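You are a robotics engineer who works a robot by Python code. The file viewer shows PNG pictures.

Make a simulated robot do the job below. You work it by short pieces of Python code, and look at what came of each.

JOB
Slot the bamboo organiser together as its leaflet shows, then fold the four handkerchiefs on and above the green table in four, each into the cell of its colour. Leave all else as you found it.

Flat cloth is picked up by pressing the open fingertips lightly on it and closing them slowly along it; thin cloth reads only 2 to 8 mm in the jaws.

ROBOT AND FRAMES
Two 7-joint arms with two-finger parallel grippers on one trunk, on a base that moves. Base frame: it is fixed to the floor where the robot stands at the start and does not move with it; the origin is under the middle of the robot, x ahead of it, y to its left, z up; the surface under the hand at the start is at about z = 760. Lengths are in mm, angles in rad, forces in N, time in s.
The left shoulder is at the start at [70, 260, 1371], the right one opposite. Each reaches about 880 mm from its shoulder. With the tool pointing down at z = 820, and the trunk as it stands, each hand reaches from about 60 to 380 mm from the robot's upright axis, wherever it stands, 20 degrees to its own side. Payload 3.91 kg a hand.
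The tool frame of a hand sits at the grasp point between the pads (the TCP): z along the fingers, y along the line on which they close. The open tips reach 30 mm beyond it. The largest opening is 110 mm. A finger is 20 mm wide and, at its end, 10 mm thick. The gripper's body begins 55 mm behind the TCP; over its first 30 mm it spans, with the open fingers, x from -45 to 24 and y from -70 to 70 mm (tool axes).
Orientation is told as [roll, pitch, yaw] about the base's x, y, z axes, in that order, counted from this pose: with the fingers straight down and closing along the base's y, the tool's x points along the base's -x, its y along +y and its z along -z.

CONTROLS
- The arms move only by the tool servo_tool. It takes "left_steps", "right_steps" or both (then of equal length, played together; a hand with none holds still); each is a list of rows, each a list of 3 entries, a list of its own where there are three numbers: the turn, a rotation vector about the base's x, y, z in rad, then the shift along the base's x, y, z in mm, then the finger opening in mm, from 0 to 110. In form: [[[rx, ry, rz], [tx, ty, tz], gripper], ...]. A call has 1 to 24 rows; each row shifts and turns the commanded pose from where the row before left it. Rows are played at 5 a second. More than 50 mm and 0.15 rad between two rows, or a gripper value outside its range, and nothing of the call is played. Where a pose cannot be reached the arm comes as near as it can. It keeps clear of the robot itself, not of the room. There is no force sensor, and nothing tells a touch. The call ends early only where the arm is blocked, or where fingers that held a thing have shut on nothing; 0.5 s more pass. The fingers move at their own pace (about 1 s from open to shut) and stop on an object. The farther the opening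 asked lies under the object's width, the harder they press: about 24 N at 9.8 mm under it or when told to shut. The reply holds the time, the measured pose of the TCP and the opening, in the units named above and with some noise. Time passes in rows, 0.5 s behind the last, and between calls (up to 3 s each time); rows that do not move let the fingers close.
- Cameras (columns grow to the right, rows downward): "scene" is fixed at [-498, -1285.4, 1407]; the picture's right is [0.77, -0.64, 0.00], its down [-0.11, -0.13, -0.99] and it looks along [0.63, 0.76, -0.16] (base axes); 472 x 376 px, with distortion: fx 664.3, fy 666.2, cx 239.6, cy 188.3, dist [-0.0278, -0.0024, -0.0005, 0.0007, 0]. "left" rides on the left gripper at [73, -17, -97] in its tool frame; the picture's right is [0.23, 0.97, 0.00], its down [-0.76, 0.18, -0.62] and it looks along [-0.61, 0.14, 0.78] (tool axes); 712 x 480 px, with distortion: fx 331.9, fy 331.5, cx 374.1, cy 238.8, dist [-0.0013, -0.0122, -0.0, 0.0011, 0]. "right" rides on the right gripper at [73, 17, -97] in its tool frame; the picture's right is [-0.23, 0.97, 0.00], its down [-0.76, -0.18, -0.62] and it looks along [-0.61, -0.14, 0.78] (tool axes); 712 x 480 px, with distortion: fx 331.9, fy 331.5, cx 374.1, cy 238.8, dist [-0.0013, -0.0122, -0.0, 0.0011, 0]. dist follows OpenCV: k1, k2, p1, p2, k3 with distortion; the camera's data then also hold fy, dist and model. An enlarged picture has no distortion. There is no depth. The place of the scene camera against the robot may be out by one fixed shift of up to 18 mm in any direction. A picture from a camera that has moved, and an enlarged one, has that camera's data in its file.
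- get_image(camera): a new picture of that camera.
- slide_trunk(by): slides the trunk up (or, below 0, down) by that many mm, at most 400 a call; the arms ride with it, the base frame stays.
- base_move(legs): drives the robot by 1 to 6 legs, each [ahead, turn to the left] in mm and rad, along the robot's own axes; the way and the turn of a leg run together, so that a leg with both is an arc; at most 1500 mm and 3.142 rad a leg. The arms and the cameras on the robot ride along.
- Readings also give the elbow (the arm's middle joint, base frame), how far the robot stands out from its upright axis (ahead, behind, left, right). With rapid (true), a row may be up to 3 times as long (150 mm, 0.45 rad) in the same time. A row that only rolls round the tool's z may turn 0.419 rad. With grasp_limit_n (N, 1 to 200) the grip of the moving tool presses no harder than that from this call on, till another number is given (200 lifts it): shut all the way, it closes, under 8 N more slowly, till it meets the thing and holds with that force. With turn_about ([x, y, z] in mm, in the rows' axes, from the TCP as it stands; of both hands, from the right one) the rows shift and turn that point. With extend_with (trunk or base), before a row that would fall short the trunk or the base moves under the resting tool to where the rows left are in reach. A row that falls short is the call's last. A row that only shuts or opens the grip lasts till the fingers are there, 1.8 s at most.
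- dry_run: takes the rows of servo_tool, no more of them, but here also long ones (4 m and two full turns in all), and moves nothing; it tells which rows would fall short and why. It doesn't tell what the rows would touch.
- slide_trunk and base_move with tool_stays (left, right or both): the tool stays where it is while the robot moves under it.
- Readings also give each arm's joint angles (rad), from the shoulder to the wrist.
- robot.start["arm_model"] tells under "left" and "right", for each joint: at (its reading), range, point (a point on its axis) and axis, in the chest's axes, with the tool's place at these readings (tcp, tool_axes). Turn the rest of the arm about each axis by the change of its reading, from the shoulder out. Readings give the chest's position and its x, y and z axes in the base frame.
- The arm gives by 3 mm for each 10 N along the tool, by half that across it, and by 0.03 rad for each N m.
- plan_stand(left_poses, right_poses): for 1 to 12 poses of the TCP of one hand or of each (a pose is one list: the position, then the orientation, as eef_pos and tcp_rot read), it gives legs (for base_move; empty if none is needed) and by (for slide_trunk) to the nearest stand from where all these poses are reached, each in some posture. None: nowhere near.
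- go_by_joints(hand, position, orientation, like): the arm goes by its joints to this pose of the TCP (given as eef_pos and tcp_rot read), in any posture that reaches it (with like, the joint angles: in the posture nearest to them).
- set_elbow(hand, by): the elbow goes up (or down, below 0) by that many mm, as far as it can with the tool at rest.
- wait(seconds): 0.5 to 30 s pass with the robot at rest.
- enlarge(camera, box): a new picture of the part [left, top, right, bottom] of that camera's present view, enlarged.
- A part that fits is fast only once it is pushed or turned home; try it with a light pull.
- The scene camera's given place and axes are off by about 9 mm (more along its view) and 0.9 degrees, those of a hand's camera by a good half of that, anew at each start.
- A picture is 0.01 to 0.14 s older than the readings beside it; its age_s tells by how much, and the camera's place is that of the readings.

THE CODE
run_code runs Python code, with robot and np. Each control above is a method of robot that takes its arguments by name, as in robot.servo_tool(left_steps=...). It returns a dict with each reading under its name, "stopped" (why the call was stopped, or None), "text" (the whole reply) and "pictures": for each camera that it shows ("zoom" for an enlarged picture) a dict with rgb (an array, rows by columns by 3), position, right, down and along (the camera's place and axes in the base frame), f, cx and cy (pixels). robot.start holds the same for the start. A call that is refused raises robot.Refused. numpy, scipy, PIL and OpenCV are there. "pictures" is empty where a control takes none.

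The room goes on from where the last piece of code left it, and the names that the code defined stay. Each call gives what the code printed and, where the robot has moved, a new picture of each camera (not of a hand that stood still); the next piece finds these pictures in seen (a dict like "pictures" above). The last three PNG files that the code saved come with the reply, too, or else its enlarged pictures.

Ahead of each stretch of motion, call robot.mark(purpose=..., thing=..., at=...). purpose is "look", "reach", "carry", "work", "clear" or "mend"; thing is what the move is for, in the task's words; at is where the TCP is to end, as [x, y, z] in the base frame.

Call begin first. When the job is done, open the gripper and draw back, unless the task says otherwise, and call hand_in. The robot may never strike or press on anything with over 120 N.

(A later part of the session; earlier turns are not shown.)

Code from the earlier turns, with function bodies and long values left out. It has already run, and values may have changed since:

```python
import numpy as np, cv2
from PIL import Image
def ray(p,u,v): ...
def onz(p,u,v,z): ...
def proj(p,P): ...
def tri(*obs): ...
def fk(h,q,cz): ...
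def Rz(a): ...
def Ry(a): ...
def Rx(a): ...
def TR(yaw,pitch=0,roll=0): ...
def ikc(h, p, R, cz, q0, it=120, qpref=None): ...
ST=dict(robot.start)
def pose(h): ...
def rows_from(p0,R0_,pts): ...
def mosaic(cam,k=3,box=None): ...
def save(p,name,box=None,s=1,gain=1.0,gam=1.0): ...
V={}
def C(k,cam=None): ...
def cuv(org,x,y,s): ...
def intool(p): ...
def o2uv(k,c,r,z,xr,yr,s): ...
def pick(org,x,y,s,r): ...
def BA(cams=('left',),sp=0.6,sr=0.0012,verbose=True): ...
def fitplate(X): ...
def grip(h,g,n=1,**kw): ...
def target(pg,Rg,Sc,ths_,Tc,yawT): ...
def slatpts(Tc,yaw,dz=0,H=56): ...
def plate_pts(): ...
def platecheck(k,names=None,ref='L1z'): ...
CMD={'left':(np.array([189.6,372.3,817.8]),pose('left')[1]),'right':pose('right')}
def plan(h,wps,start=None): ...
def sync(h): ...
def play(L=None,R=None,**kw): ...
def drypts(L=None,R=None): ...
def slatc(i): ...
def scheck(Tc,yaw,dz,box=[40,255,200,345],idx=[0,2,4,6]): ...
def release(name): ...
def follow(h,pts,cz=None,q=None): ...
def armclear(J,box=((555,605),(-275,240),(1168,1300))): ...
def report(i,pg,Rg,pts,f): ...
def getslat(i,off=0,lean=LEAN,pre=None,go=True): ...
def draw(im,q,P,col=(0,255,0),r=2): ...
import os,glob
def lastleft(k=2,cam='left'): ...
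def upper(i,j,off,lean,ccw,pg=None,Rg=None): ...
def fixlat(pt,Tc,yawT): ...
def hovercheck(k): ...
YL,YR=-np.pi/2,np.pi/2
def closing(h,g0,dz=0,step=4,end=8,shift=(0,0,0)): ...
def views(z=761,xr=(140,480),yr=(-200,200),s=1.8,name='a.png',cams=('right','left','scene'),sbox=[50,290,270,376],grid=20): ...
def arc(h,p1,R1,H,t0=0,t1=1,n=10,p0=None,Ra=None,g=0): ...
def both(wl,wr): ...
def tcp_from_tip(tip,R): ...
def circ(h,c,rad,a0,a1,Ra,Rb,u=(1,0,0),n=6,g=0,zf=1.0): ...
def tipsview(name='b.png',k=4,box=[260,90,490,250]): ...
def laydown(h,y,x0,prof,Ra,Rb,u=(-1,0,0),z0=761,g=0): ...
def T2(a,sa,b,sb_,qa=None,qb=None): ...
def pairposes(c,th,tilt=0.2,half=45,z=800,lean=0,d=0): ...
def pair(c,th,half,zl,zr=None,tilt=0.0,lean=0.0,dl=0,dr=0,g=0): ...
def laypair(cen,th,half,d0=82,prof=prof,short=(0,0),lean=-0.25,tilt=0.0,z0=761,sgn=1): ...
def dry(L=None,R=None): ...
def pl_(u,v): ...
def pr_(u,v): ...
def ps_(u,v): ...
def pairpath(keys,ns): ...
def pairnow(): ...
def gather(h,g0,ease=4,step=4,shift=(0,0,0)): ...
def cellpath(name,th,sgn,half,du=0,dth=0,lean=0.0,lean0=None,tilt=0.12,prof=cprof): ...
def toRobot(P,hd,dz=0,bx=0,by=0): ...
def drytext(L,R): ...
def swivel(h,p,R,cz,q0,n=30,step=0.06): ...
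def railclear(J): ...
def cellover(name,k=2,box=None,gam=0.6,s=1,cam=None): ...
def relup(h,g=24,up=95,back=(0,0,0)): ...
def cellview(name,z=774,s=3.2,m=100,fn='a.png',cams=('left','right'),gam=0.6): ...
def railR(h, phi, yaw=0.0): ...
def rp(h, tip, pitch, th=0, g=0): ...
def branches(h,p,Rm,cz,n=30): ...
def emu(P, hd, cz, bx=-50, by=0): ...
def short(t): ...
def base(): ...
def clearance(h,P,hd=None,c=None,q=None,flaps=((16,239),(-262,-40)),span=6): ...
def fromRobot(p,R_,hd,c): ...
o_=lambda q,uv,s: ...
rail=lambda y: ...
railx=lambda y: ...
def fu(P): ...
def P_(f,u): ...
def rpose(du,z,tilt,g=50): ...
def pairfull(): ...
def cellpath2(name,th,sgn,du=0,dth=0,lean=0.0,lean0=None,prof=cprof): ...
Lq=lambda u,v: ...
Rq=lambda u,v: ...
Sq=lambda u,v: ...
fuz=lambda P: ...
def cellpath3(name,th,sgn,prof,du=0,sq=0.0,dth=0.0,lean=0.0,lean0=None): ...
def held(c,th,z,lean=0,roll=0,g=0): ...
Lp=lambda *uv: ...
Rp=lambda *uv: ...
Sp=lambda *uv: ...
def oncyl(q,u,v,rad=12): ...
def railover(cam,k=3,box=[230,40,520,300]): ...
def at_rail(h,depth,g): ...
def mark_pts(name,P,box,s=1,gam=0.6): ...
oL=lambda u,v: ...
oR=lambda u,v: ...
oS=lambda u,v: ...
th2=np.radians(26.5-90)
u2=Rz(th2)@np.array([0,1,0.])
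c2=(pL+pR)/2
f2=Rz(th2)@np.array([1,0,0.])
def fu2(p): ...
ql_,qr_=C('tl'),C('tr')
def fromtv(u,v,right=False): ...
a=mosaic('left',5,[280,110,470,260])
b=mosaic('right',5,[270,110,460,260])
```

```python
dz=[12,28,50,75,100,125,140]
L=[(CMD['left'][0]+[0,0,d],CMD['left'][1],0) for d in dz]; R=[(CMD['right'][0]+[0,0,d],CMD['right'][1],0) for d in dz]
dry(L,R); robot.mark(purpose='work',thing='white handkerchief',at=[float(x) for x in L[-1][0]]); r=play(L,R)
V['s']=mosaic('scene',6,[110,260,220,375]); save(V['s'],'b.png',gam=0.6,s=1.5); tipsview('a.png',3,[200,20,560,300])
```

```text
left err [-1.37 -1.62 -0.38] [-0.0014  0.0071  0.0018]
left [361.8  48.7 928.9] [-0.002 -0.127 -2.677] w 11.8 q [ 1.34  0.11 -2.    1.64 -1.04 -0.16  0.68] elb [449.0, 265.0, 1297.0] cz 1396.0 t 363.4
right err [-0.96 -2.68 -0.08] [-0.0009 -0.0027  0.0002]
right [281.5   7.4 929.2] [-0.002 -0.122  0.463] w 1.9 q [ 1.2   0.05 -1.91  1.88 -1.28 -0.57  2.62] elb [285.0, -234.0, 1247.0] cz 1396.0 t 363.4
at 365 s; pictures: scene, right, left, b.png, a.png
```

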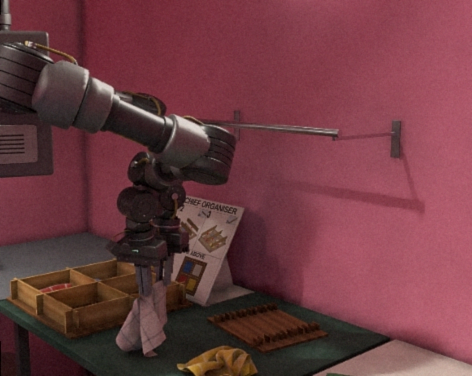

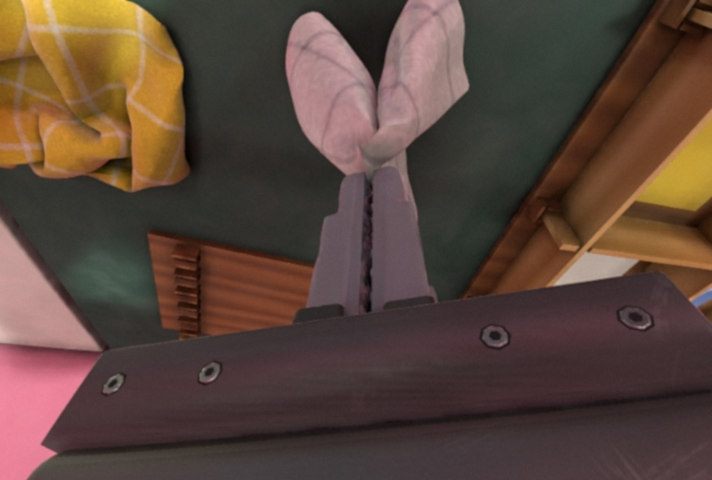

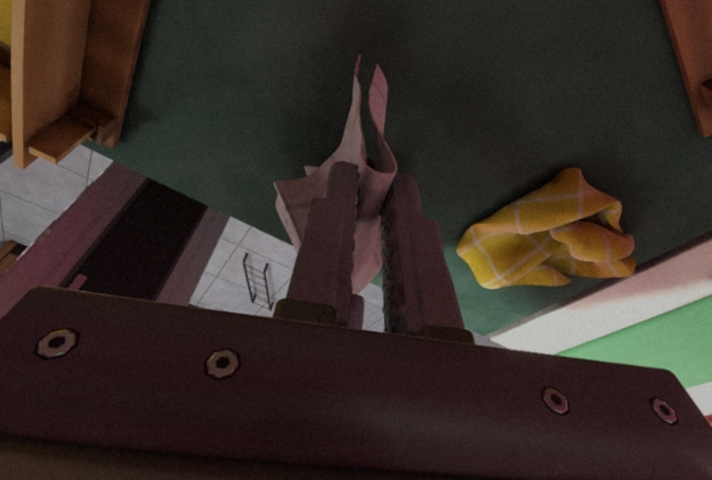

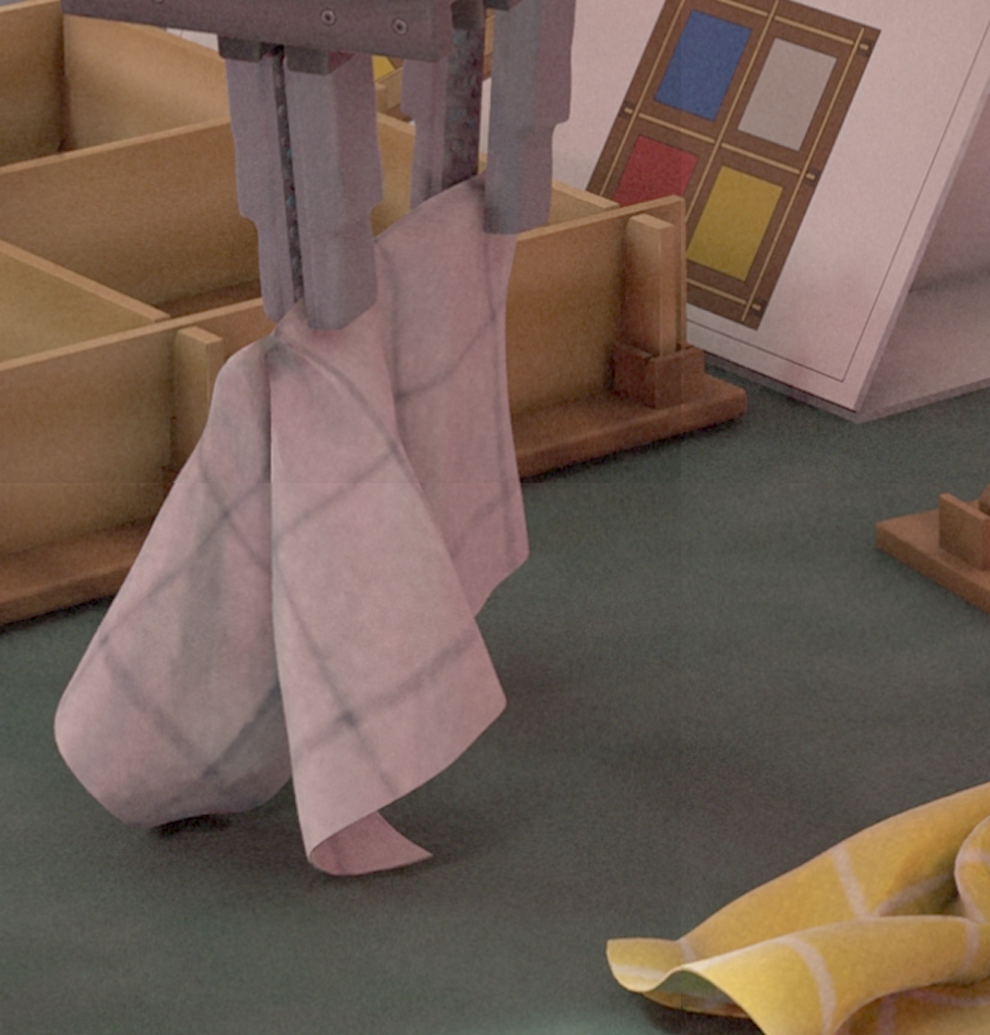

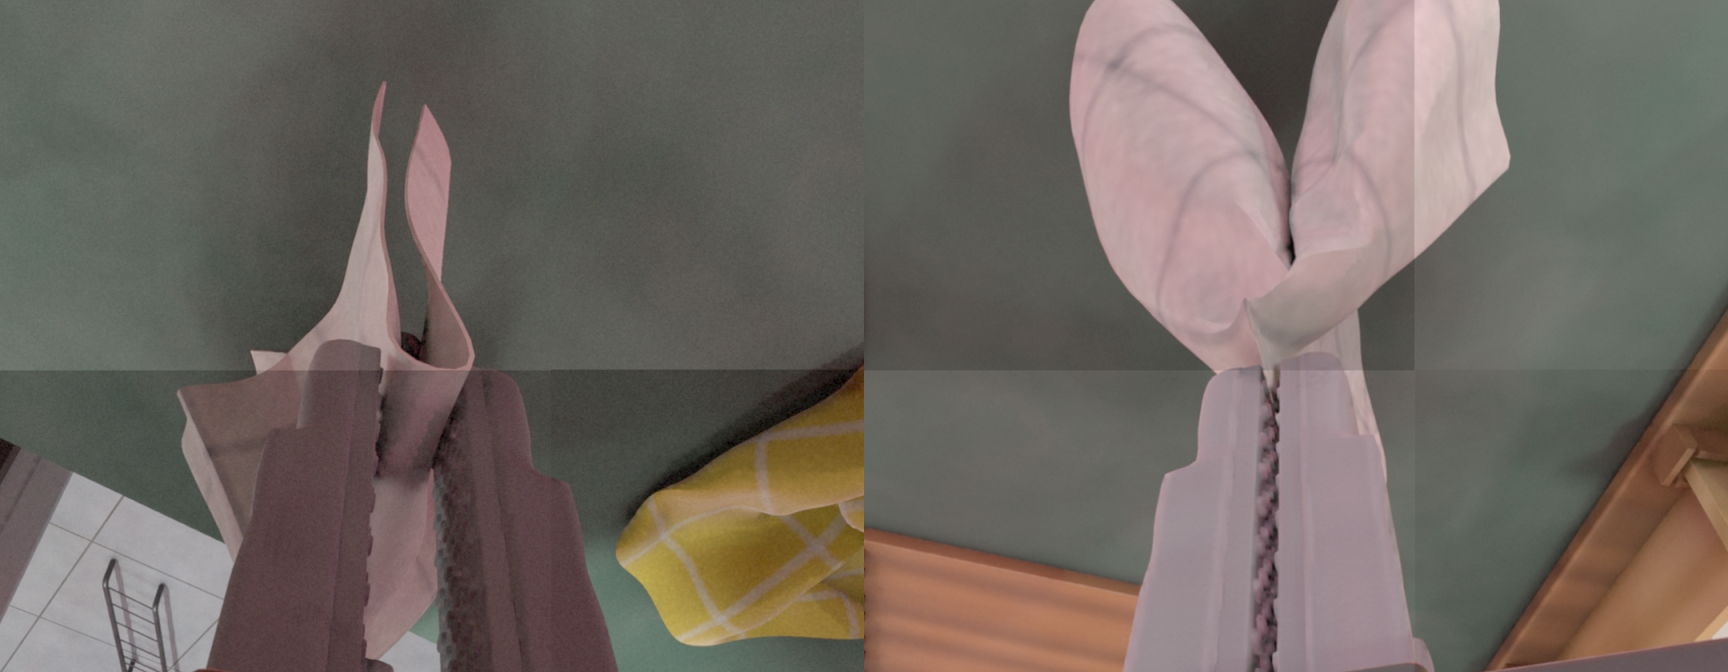

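```python
for j in robot.start['arm_model']['right']['joints'] if 'joints' in robot.start['arm_model']['right'] else []: print(j)
print({k:(v if k!='joints' else '') for k,v in robot.start['arm_model']['right'].items()} if isinstance(robot.start['arm_model']['right'],dict) else robot.start['arm_model']['right'])
def hp(h,tip,az,tilt,g=0,lean=0):
    # pair-style hand: az = direction in which the fingers point when tilted (camera on the far side/under), tilt 0 = down
    t=az-np.pi/2 if h=='right' else az+np.pi/2
    Rm=Rz(t)@Ry(lean)@TR(YL if h=='left' else YR,-tilt); return (tcp_from_tip(tip,Rm),Rm,g)
print(hp('right',[286,12,899],np.radians(26.5),0.12)[1]-CMD['right'][1])
for tilt in (0.8,1.1,1.3,1.5):
    for az in (0,26.5,50,74):
        for z in (930,1020):
            t=drytext([CMD['left']+(0,)],[hp('right',[360,49,z],np.radians(az),tilt)]) if False else robot.dry_run(right_steps=rows_from(*CMD['right'],[hp('right',[300,20,z],np.radians(az),tilt),hp('right',[380,49,z],np.radians(az),tilt)]),left_steps=rows_from(*CMD['left'],[(CMD['left'][0]+[20,0,z-680],CMD['left'][1],0)]*2))['text']
            print(tilt,az,z,short(t))
```

```text
{'at': [2.7461, 0.41696, -2.51415, 1.53048, -1.46014, 1.0095, 2.21273], 'range': [[-1.15192, 2.96706], [-0.40143, 2.56563], [-2.56563, 2.56563], [0.03491, 2.51327], [-1.46608, 1.46608], [-2.00713, 2.00713], [-3.00197, 3.00197]], 'point': [[69.8, -187.6, 0.1], [69.8, -260.0, 0.1], [109.8, -306.0, 95.9], [229.1, -396.6, 316.6], [436.7, -289.1, 329.3], [476.0, -341.7, 288.1], [476.1, -341.7, 233.1]], 'axis': [[0.0, -1.0, 0.0001], [0.9229, 0.0, -0.3851], [0.3521, -0.4049, 0.8439], [-0.4156, 0.7402, 0.5286], [0.3181, -0.4262, 0.8469], [0.801, 0.5986, 0.0004], [0.0007, -0.0003, -1.0]], 'slides': [False, False, False, False, False, False, False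], 'tcp': [476.2, -341.7, 98.1], 'tool_axes': [[-1.0, 0.0002, -0.0007], [0.0002, 1.0, -0.0003], [0.0007, -0.0003, -1.0]]}
[[ 0. -0. -0.]
 [-0. -0.  0.]
 [ 0.  0.  0.]]
0.8 0 930 right: row 1, 2 (row 1: joint 5, 7 at its end (1 is a
0.8 0 1020 right: row 1, 2 (row 1: joint 5, 7 at its end (1 is a
0.8 26.5 930 OK
0.8 26.5 1020 OK
0.8 50 930 OK
0.8 50 1020 OK
0.8 74 930 OK
0.8 74 1020 OK
1.1 0 930 right: row 1 (row 1: joint 5, 7 at its end (1 is at t
1.1 0 1020 right: row 1, 2 (row 1: joint 5, 7 at its end (1 is a
1.1 26.5 930 OK
1.1 26.5 1020 right: row 1, 2 (row 1: the arm can't take that pose 
1.1 50 930 OK
1.1 50 1020 OK
1.1 74 930 OK
1.1 74 1020 OK
1.3 0 930 right: row 1 (row 1: joint 5, 7 at its end (1 is at t
1.3 0 1020 right: row 1, 2 (row 1: joint 5, 7 at its end (1 is a
1.3 26.5 930 OK
1.3 26.5 1020 right: row 1 (row 1: the arm can't take that pose fro
1.3 50 930 OK
1.3 50 1020 OK
1.3 74 930 OK
1.3 74 1020 OK
1.5 0 930 right: row 1, 2 (row 1: joint 3, 6 at its end (1 is a
1.5 0 1020 right: row 1, 2 (row 1: joint 5, 7 at its end (1 is a
1.5 26.5 930 OK
1.5 26.5 1020 right: row 1 (row 1: the arm can't take that pose fro
1.5 50 930 OK
1.5 50 1020 OK
1.5 74 930 OK
1.5 74 1020 OK
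at 365 s; pictures: scene
```

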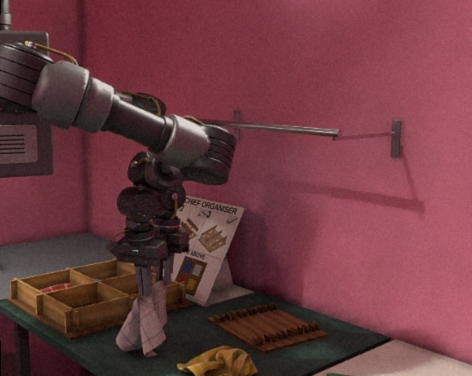

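```python
az=np.radians(70); ua=np.array([np.cos(az),np.sin(az),0]); PH=np.array([395,105,1140.])
lt=hp('left',PH,az+np.pi,-0.25); rt=hp('right',PH*[1,1,0]-ua*135+[0,0,935],az,1.25,40)
pl,Rl=CMD['left']; pr,Rr=CMD['right']
L=plan('left',[dict(p=pl+[0,0,15],n=3),dict(p=pl+[8,10,70],n=2),dict(p=lt[0],R=lt[1],n=8)])
R=plan('right',[dict(p=pr+[0,0,15],g=26,n=3),dict(p=pr+[0,0,35]-u2*22,R=hp('right',PH,np.radians(30),0.3)[1],g=34,n=2),dict(p=rt[0],R=rt[1],g=40,n=8)])
print(len(L),len(R)); dry(L,R); print([x[0] for x in clearance('left',L[::3],flaps=(),span=3)])
robot.mark(purpose='mend',thing='white handkerchief',at=[float(x) for x in L[-1][0]]); r=play(L,R)
V['s']=mosaic('scene',6,[110,200,230,350]); save(V['s'],'b.png',gam=0.6,s=1.2); V['r']=mosaic('right',2,[0,0,712,400]); save(V['r'],'a.png',gam=0.6)
```

```text
13 13
[120, 115, 142, 198, 211]
left err [-0.36 -2.63 -0.07] [-0.0052  0.006  -0.0022]
left [ 392.1   95.4 1169. ] [-0.004  0.243 -1.923] w 11.4 q [ 2.    0.02 -2.02  2.   -1.24  0.29  1.81] elb [424.0, 239.0, 1542.0] cz 1395.5 t 368.5
right err [-1.39 -2.79 -0.26] [ 0.003  -0.0004  0.0022]
right [337.7 -51.4 944.2] [ 0.002 -1.253  1.222] w 39.7 q [ 0.86  0.67 -1.81  1.64  0.02  0.34  0.76] elb [114.0, -414.0, 1185.0] cz 1395.5 t 368.5
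at 372 s; pictures: scene, right, left, b.png, a.png
```

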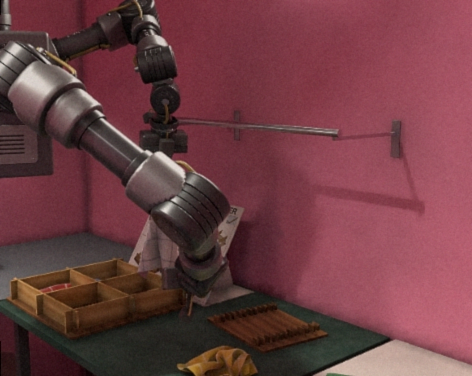

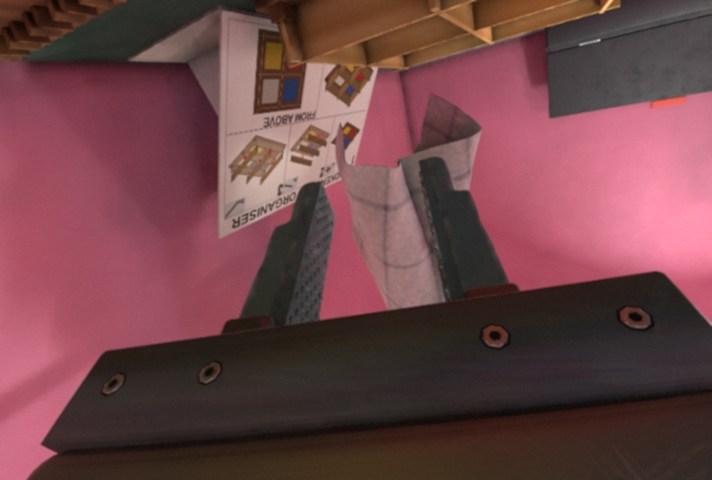

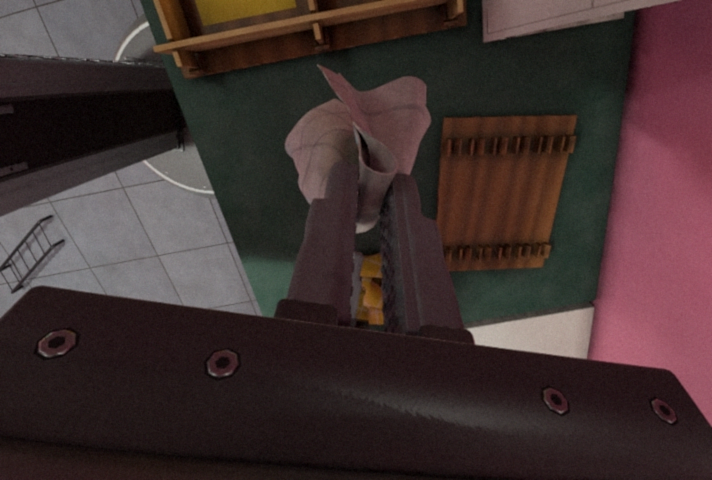

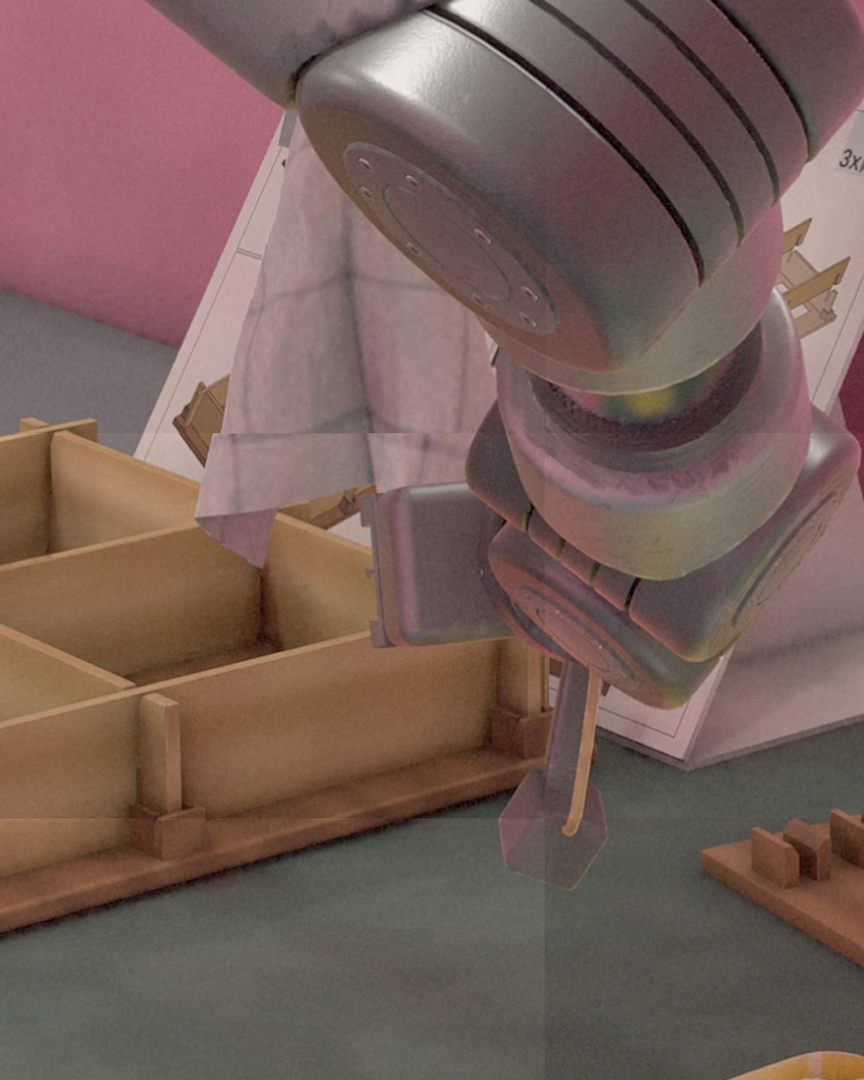

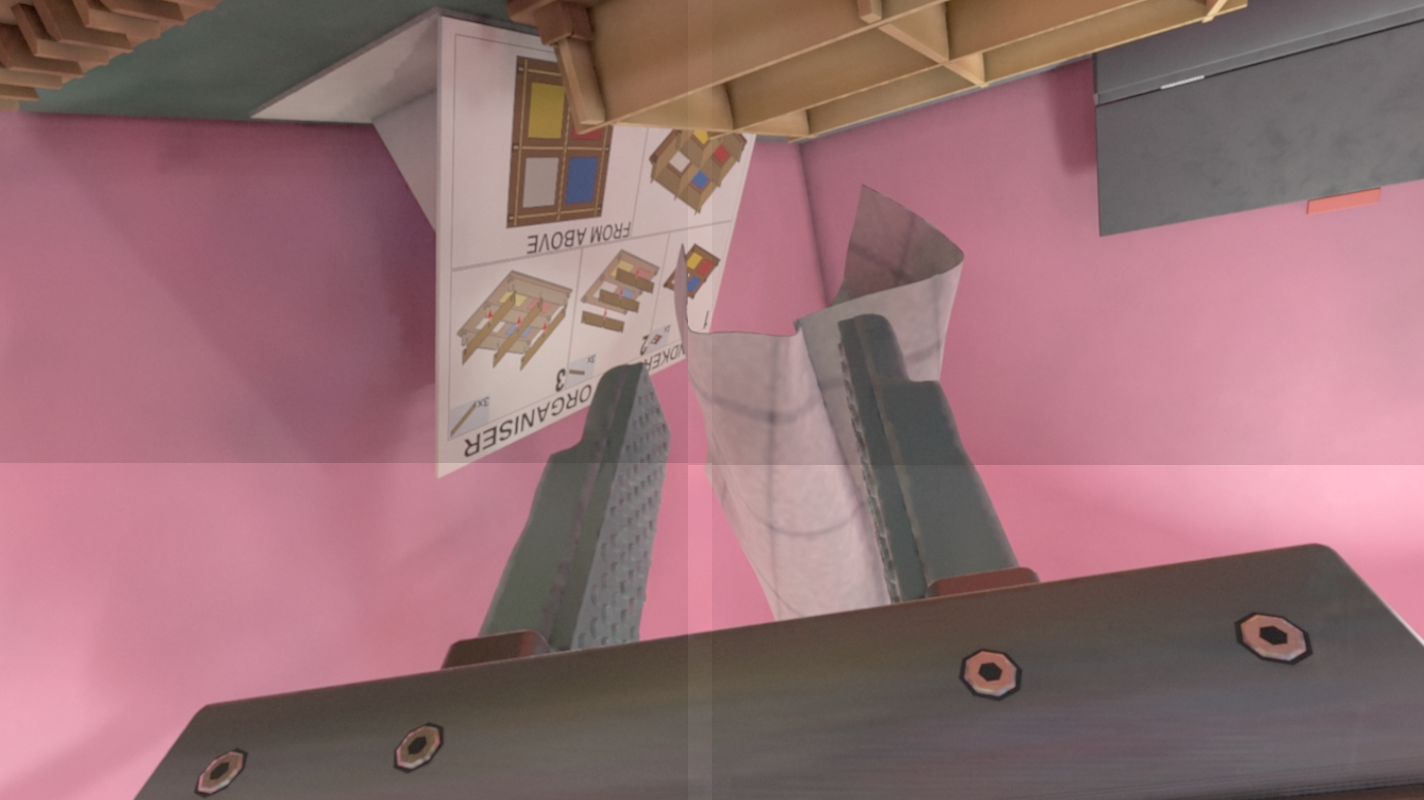

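```python
V['r']=mosaic('right',6,[320,80,500,315]); 
im=V['r']['rgb'].astype(float); im=np.clip((im-70)*1.9,0,255).astype(np.uint8); save(im,'a.png',s=0.8)
V['l']=mosaic('left',5,[270,50,450,250]); save(V['l'],'c.png',gam=0.55)
V['s']=mosaic('scene',6,[125,205,200,275]); save(V['s'],'b.png',gam=0.6,s=2)
```

```text
at 372 s; pictures: a.png, c.png, b.png
```

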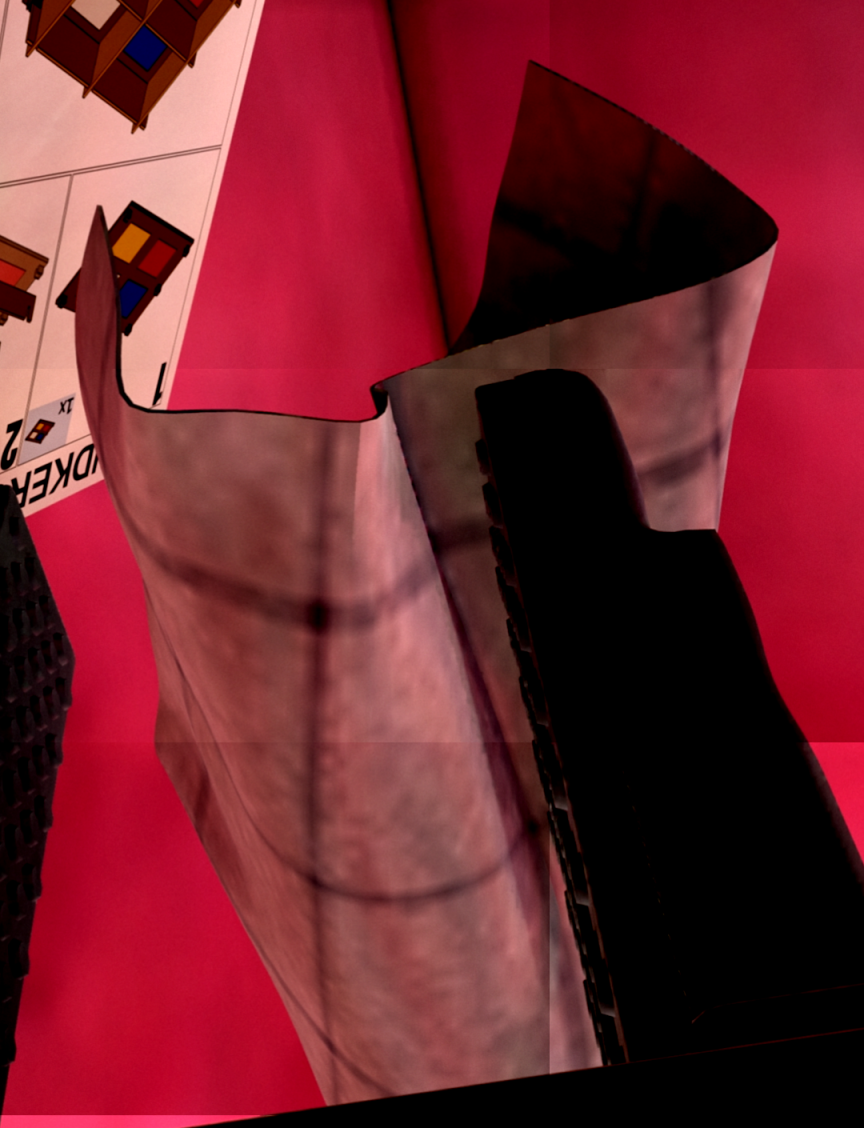

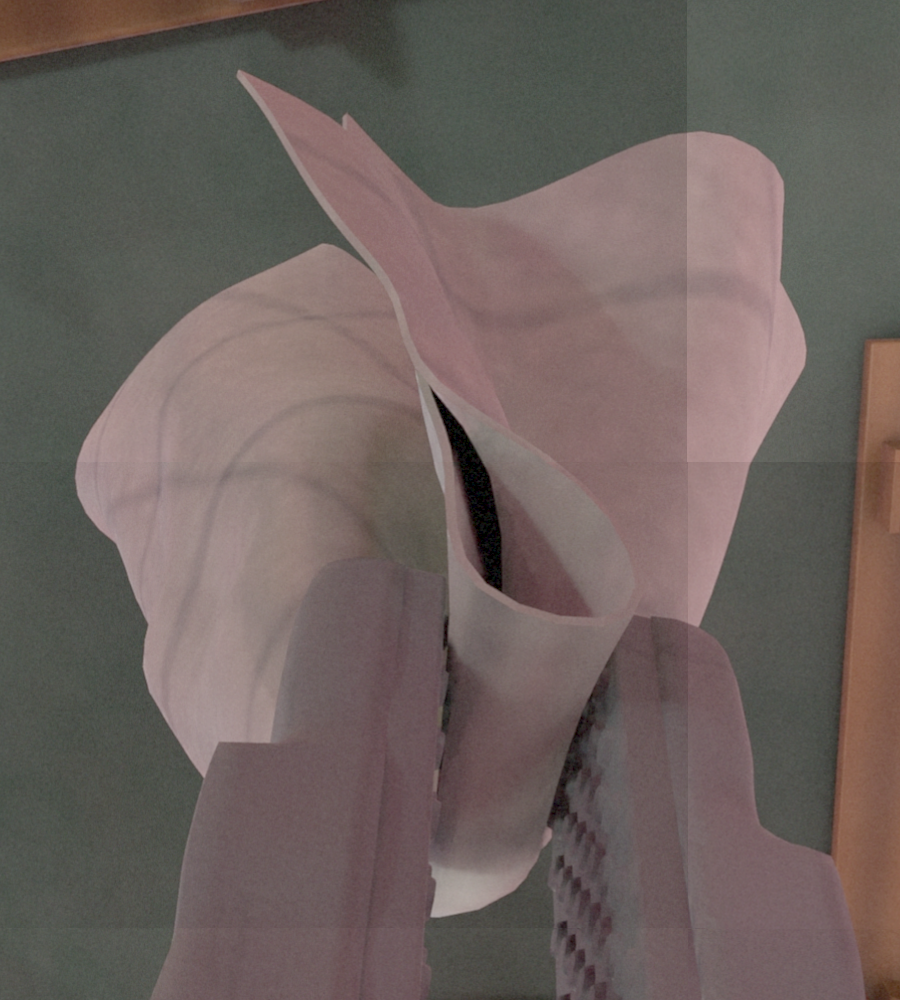

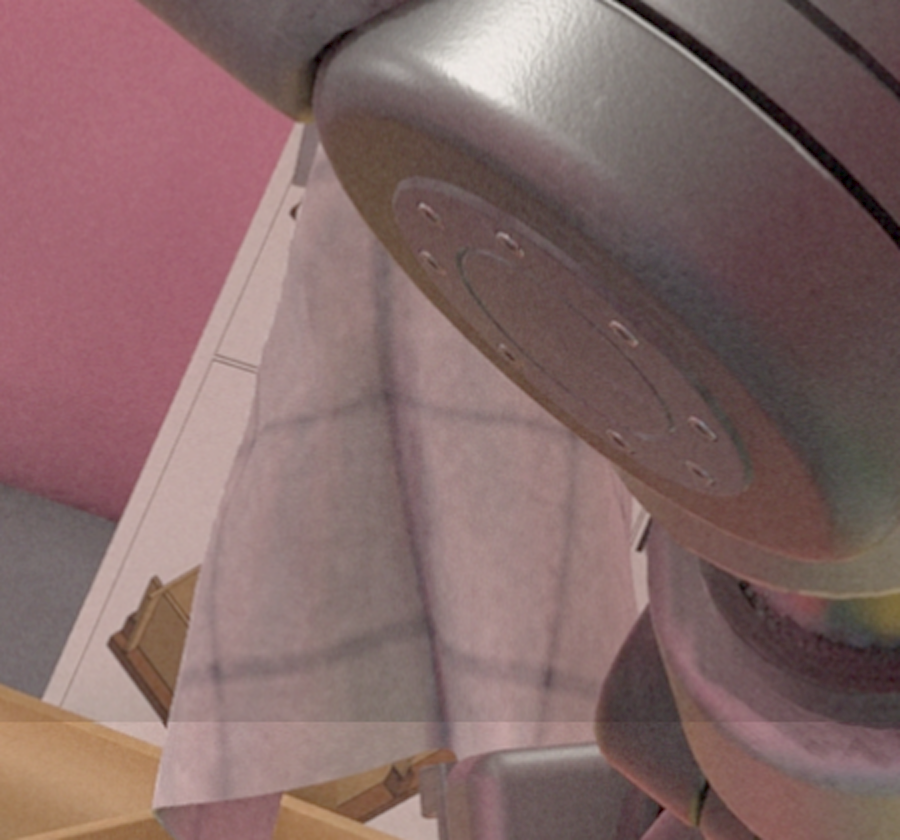

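```python
V['s']=mosaic('scene',6,[125,225,200,295]); save(V['s'],'b.png',gam=0.6,s=2)
qL,qR,qS=C('l'),C('r'),C('s')
oR=lambda u,v:(qR,u/0.8,v/0.8); oL=lambda u,v:(qL,u,v)
print('C',tri(oR(530,62),oL(325,243)))
for uv in [(805,350),(783,185),(700,132),(778,280)]: print('D?',uv,tri(oR(100,207),oL(*uv)))
print('lobeC',tri(oR(777,235),oL(78,470)),tri(oR(777,235),oL(145,660)))
print(qR['position'],qL['position'])
```

```text
C (array([365.94, 130.76, 896.24]), [7.1, 7.1])
D? (805, 350) (array([451.75, 105.25, 908.01]), [18.9, 18.9])
D? (783, 185) (array([457.57, 132.52, 905.21]), [10.2, 10.2])
D? (700, 132) (array([450.61, 139.57, 903.32]), [0.5, 0.5])
D? (778, 280) (array([452.24, 116.61, 906.24]), [13.5, 13.5])
lobeC (array([318.19,  95.79, 928.18]), [0.5, 0.5]) (array([317.1 ,  55.39, 923.97]), [4.8, 4.8])
[ 284.32 -152.72  906.75] [ 394.15  141.98 1270.94]
at 372 s; pictures: b.png
```

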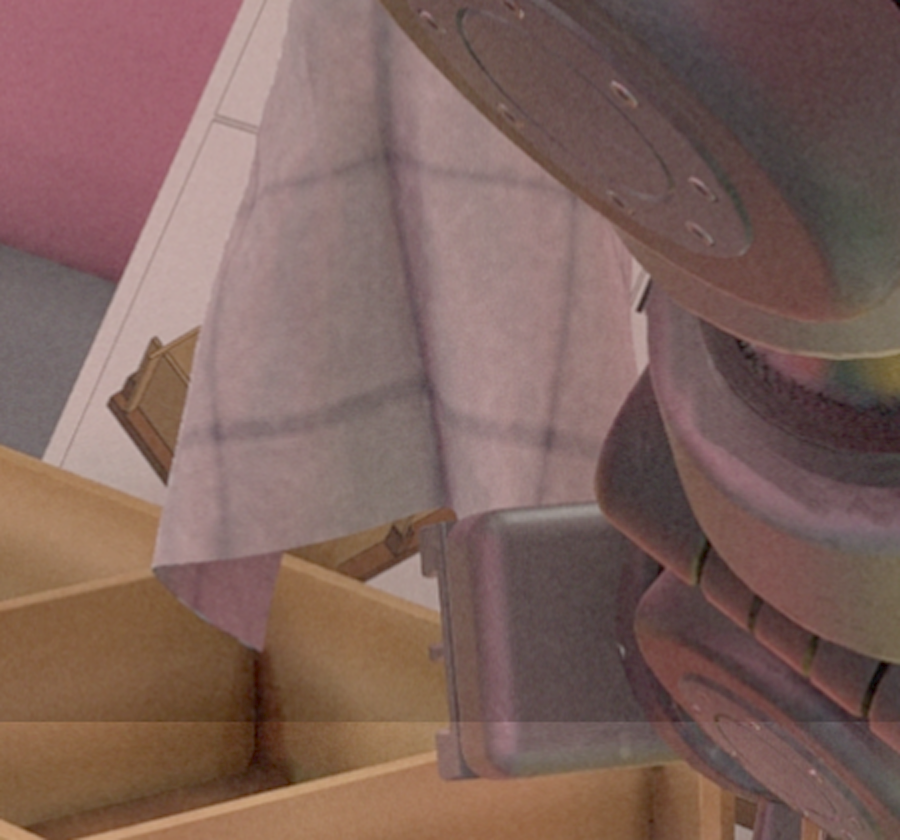

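```python
oS=lambda u,v:(qS,u/2,v/2)
Cc_=tri(oR(530,62),oS(261,652)); print('C',Cc_)
Cl=tri(oR(777,235),oS(155,570)); print('lobe',Cl)
Ce=tri(oR(500,205),oS(277,580)); print('side edge',Ce)
Cv=tri(oR(378,388),oS(452,512)); print('valley',Cv)
C72=tri(oR(712,280),oS(225,560)); print('72',C72)
Dx=tri(oR(322,612),oS(548,437)); print('cross168',Dx)
pts=[Cc_[0],Cl[0],Ce[0],Cv[0],C72[0],Dx[0]]+[qR['position']+(ray(qR,100/0.8,207/0.8)[1] if isinstance(ray(qR,0,0),tuple) else ray(qR,100/0.8,207/0.8))*t for t in (280,300,320,340)]
print(np.round(pts))
Image.fromarray(mark_pts('l',pts,[0,0,900,1000],1,0.55)).save('a.png')
```

```text
C (array([353.92, 114.05, 896.89]), [0.5, 0.5])
lobe (array([316.57,  93.01, 927.2 ]), [1.1, 1.1])
side edge (array([358.35, 109.83, 914.85]), [3.6, 3.6])
valley (array([368.77,  63.06, 936.06]), [0.4, 0.4])
72 (array([324.05,  78.73, 930.74]), [0.5, 0.5])
cross168 (array([369.57,  29.68, 958.95]), [0.2, 0.2])
[[354. 114. 897.]
 [317.  93. 927.]
 [358. 110. 915.]
 [369.  63. 936.]
 [324.  79. 931.]
 [370.  30. 959.]
 [422.  91. 904.]
 [432. 108. 904.]
 [442. 126. 903.]
 [452. 143. 903.]]
at 372 s; pictures: a.png
```

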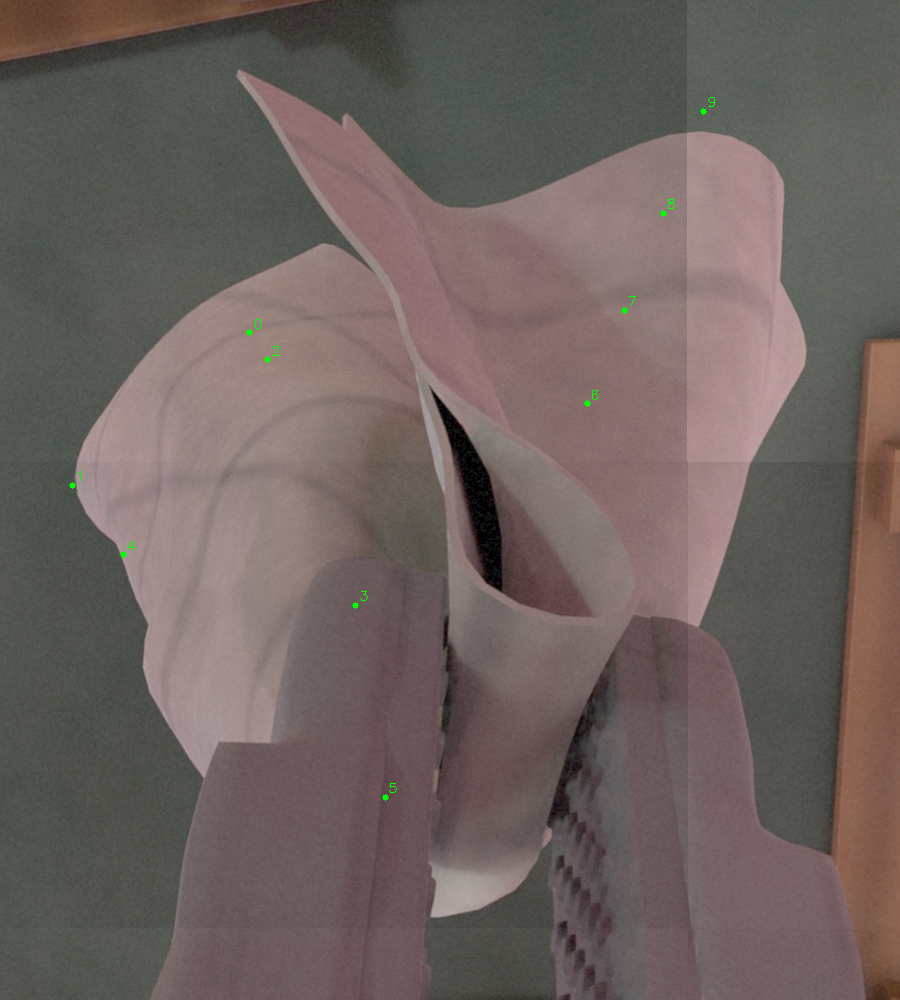

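```python
def rdir(o):
    r_=ray(*o); return r_[1] if isinstance(r_,tuple) else r_
def on_sphere(o,c,rad):
    p=o[0]['position']; d=rdir(o); d=d/np.linalg.norm(d); b=(c-p)@d; disc=b*b-((c-p)@(c-p)-rad*rad)
    return [np.round(p+d*(b+s*np.sqrt(max(disc,0))),1) for s in (-1,1)],round(disc)
C0=Cc_[0]
print('edge24',on_sphere(oR(655,130),C0,24),tri(oR(655,130),oS(195,605)))
print('side24',on_sphere(oR(500,205),C0,24))
print('cross',on_sphere(oR(628,258),C0,34))
for nm,P in dict(a=on_sphere(oR(500,205),C0,24)[0],b=on_sphere(oR(655,130),C0,24)[0]).items():
    print(nm,[np.round(proj(qS,p)*2) for p in P])
```

```text
edge24 ([array([335.4, 108.3, 911. ]), array([338.8, 125.9, 911.3])], 81) (array([335.84, 110.84, 910.99]), [0.0, 0.0])
side24 ([array([358.8, 101.5, 916.8]), array([364.4, 120.5, 917.5])], 98)
cross ([array([343. , 113.7, 929.2]), array([343. , 113.7, 929.2])], -3)
a [array([313., 568.]), array([287., 540.])]
b [array([200., 608.]), array([169., 584.])]
at 372 s; pictures: none, as the robot has not moved
```

```python
pl,Rl=pose('left'); tipL=pl+30*Rl[:,2]; rel=C0-tipL; print(rel)
for wd in (55,65,75):
  for up in (0.2,0.35):
    w=np.radians(wd); dturn=w+np.pi-np.radians(13)-2*np.pi
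    Ct=np.array([405,85,945.]); PH2=Ct-Rz(dturn)@rel
    lt=hp('left',PH2,az+np.pi+dturn,-0.25); wv=np.array([np.cos(w),np.sin(w),0]); zv=np.array([0,0,1.])
    e1=zv*np.cos(0.52)-wv*np.sin(0.52); e2=wv*np.cos(0.52)+zv*np.sin(0.52)
    tip=Ct+11*e1+17*e2; d=wv*np.cos(up)+zv*np.sin(up)
    L=plan('left',[dict(p=lt[0],R=lt[1])]); a=hp('right',tip-d*75,w,np.pi/2+up,30); b=hp('right',tip,w,np.pi/2+up,30)
    R=plan('right',[dict(p=a[0],R=a[1],g=30,n=len(L))])
    print(wd,up,len(L),np.round(PH2),short(drytext(L[1::2]+[L[-1]],R[1::2]+[b])))
```

```text
[ -40.56   11.83 -242.99]
55 0.2 18 [ 367.   67. 1188.] OK
55 0.35 18 [ 367.   67. 1188.] OK
65 0.2 16 [ 371.   60. 1188.] OK
65 0.35 16 [ 371.   60. 1188.] OK
75 0.2 15 [ 376.   55. 1188.] OK
75 0.35 15 [ 376.   55. 1188.] OK
at 372 s; pictures: scene
```

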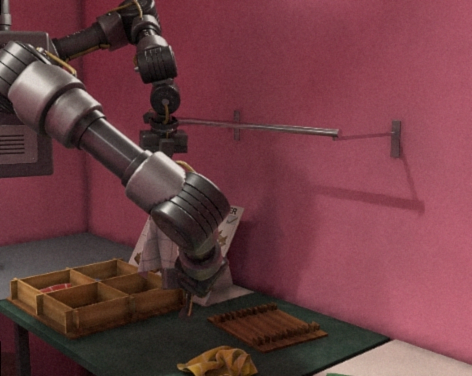

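```python
w=np.radians(65); UP=0.3; dturn=w+np.pi-np.radians(13)-2*np.pi
Ct=np.array([410,95,985.]); PH2=Ct-Rz(dturn)@rel
lt=hp('left',PH2,az+np.pi+dturn,-0.25); wv=np.array([np.cos(w),np.sin(w),0]); zv=np.array([0,0,1.])
e1=zv*np.cos(0.52)-wv*np.sin(0.52); e2=wv*np.cos(0.52)+zv*np.sin(0.52); tip=Ct+11*e1+17*e2; d=wv*np.cos(UP)+zv*np.sin(UP)
L=plan('left',[dict(p=lt[0],R=lt[1])]); far=hp('right',tip-wv*140-[0,0,22],w,np.pi/2+UP,30); a=hp('right',tip-d*62,w,np.pi/2+UP,30); b=hp('right',tip,w,np.pi/2+UP,30)
R=plan('right',[dict(p=far[0],R=far[1],g=30,n=len(L)-1),dict(p=a[0],n=4)])
dry(L,R+[b]); print([x[0] for x in clearance('left',L[::5],flaps=(),span=3)])
H_,c_=base(); q=np.array(ST['right_joint angles'])
for P in (R[len(L)-2],R[-1]):
    q,m=ikc('right',Rz(-H_)@(P[0]-[c_[0],c_[1],0]),Rz(-H_)@P[1],c_[2],q,60); print(np.round(fk('right',q,c_[2])[2]@Rz(H_).T+[c_[0],c_[1],0])[3:].tolist())
robot.mark(purpose='mend',thing='white handkerchief',at=[float(x) for x in b[0]]); r=play(L,R)
V['s']=mosaic('scene',6,[110,170,230,290]); save(V['s'],'b.png',gam=0.6,s=1.3); V['r']=mosaic('right',4,[250,60,520,315]); save(V['r'],'a.png',gam=0.8)
```

```text
[220, 256, 274, 277]
[[57.0, -352.0, 1096.0], [202.0, -247.0, 946.0], [266.0, -214.0, 916.0], [288.0, -166.0, 932.0]]
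[[89.0, -301.0, 1079.0], [240.0, -181.0, 947.0], [300.0, -141.0, 920.0], [322.0, -93.0, 936.0]]
left err [-0.97 -1.91 -0.36] [0.0018 0.0046 0.001 ]
left [ 370.8   74.7 1256.7] [0.003 0.246 2.131] w 11.9 q [ 2.18  0.27 -1.87  2.27 -1.02  0.13 -0.28] elb [412.0, 337.0, 1602.0] cz 1395.7 t 376.8
right err [-2.18 -3.56 -0.81] [ 0.0027 -0.0031  0.0035]
right [374.6  20.2 975. ] [-3.136 -1.267 -2.009] w 30.7 q [ 0.54  0.38 -1.51  1.25  0.35  0.85  0.79] elb [96.0, -305.0, 1085.0] cz 1395.7 t 376.8
at 379 s; pictures: scene, right, left, b.png, a.png
```

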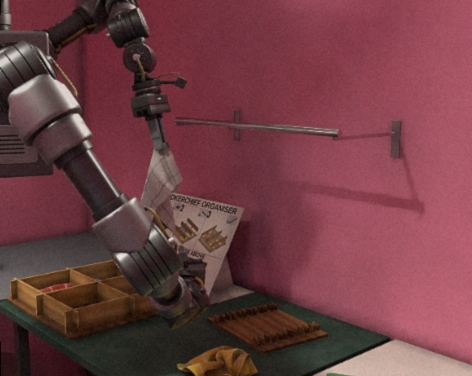

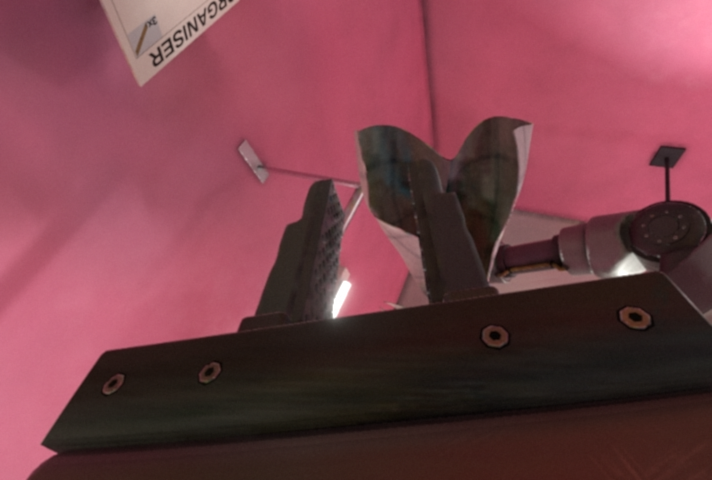

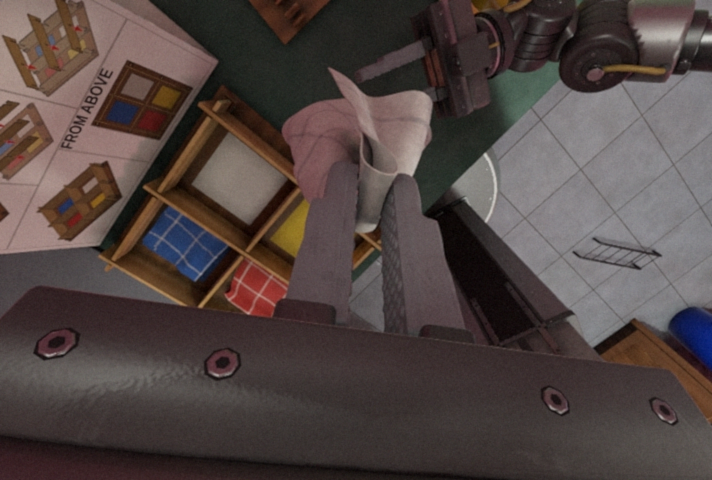

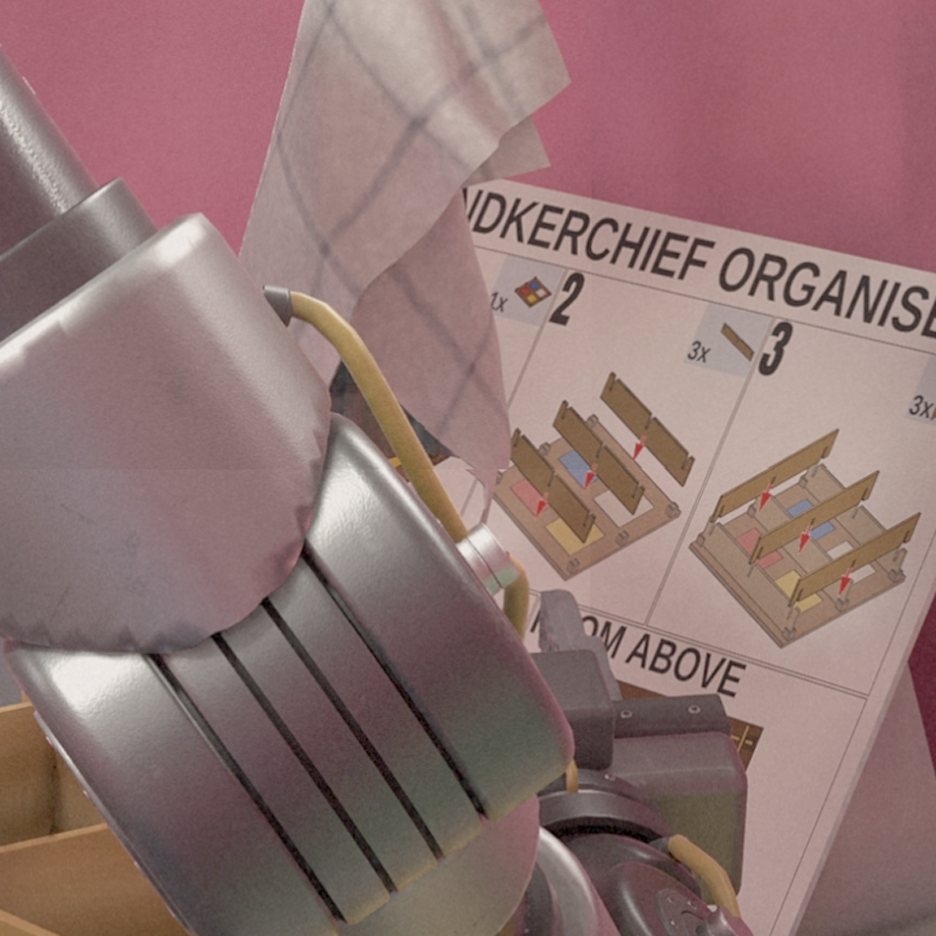

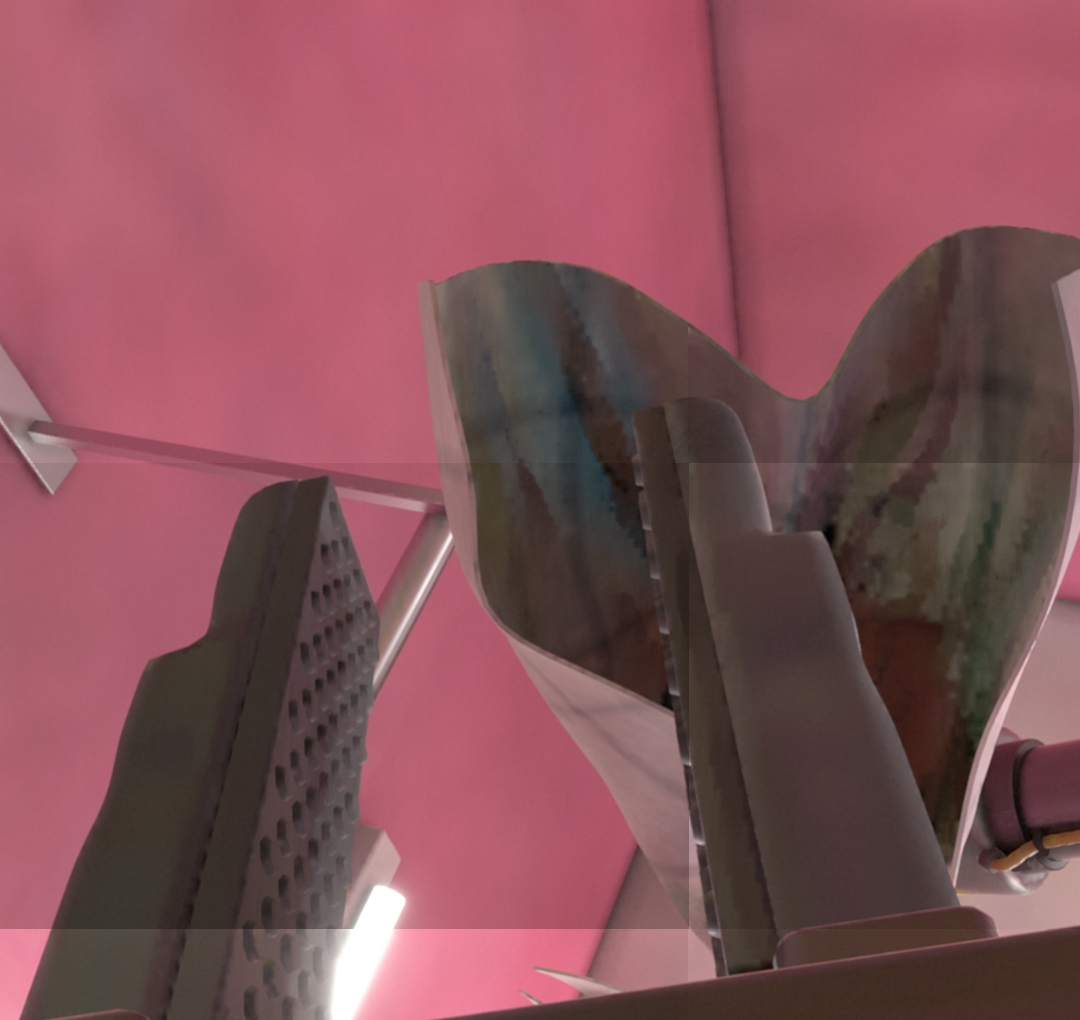

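```python
qR,qS=C('r'),C('s')
C1=tri((qR,424,282),(qS,486/1.3,524/1.3)); print(C1,Ct,proj(qR,Ct),proj(qS,Ct)*1.3)
pr,Rr=pose('right'); print('corner in tool',Rr.T@(C1[0]-pr), 'target tip in tool',Rr.T@(tip-pr))
print(on_sphere((qR,452,420),C1[0],24))
```

```text
(array([421.86,  98.15, 998.38]), [0.3, 0.3]) [410.  95. 985.] [471.51 221.49] [462.38 571.34]
corner in tool [  4.8  -10.24  93.42] target tip in tool [ 0.82 -0.84 96.2 ]
([array([ 410.8,   77.6, 1004.1]), array([ 422.3,   94.1, 1022. ])], 181)
at 379 s; pictures: none, as the robot has not moved
```

```python
e1=zv*np.cos(UP)-wv*np.sin(UP); tip=C1[0]+10.5*e1+18*d
err=pose('right')[0]-CMD['right'][0]
P=[hp('right',tip-err-d*s_,w,np.pi/2+UP,g) for s_,g in ((48,30),(28,28),(10,24),(0,18))]
dry(None,P); robot.mark(purpose='reach',thing='white handkerchief',at=[float(x) for x in P[-1][0]]); r=play(None,P)
V['r']=mosaic('right',5,[290,90,470,290]); save(V['r'],'a.png',gam=0.6)
```

```text
right err [-2.19 -2.61 -1.07] [ 0.003  -0.0026 -0.0054]
right [ 415.7   85.9 1004.6] [-3.138 -1.267 -2.016] w 17.8 q [ 0.6   0.24 -1.53  1.22  0.35  0.73  0.81] elb [136.0, -262.0, 1088.0] cz 1396.3 t 380.1
at 381 s; pictures: scene, right, a.png
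```

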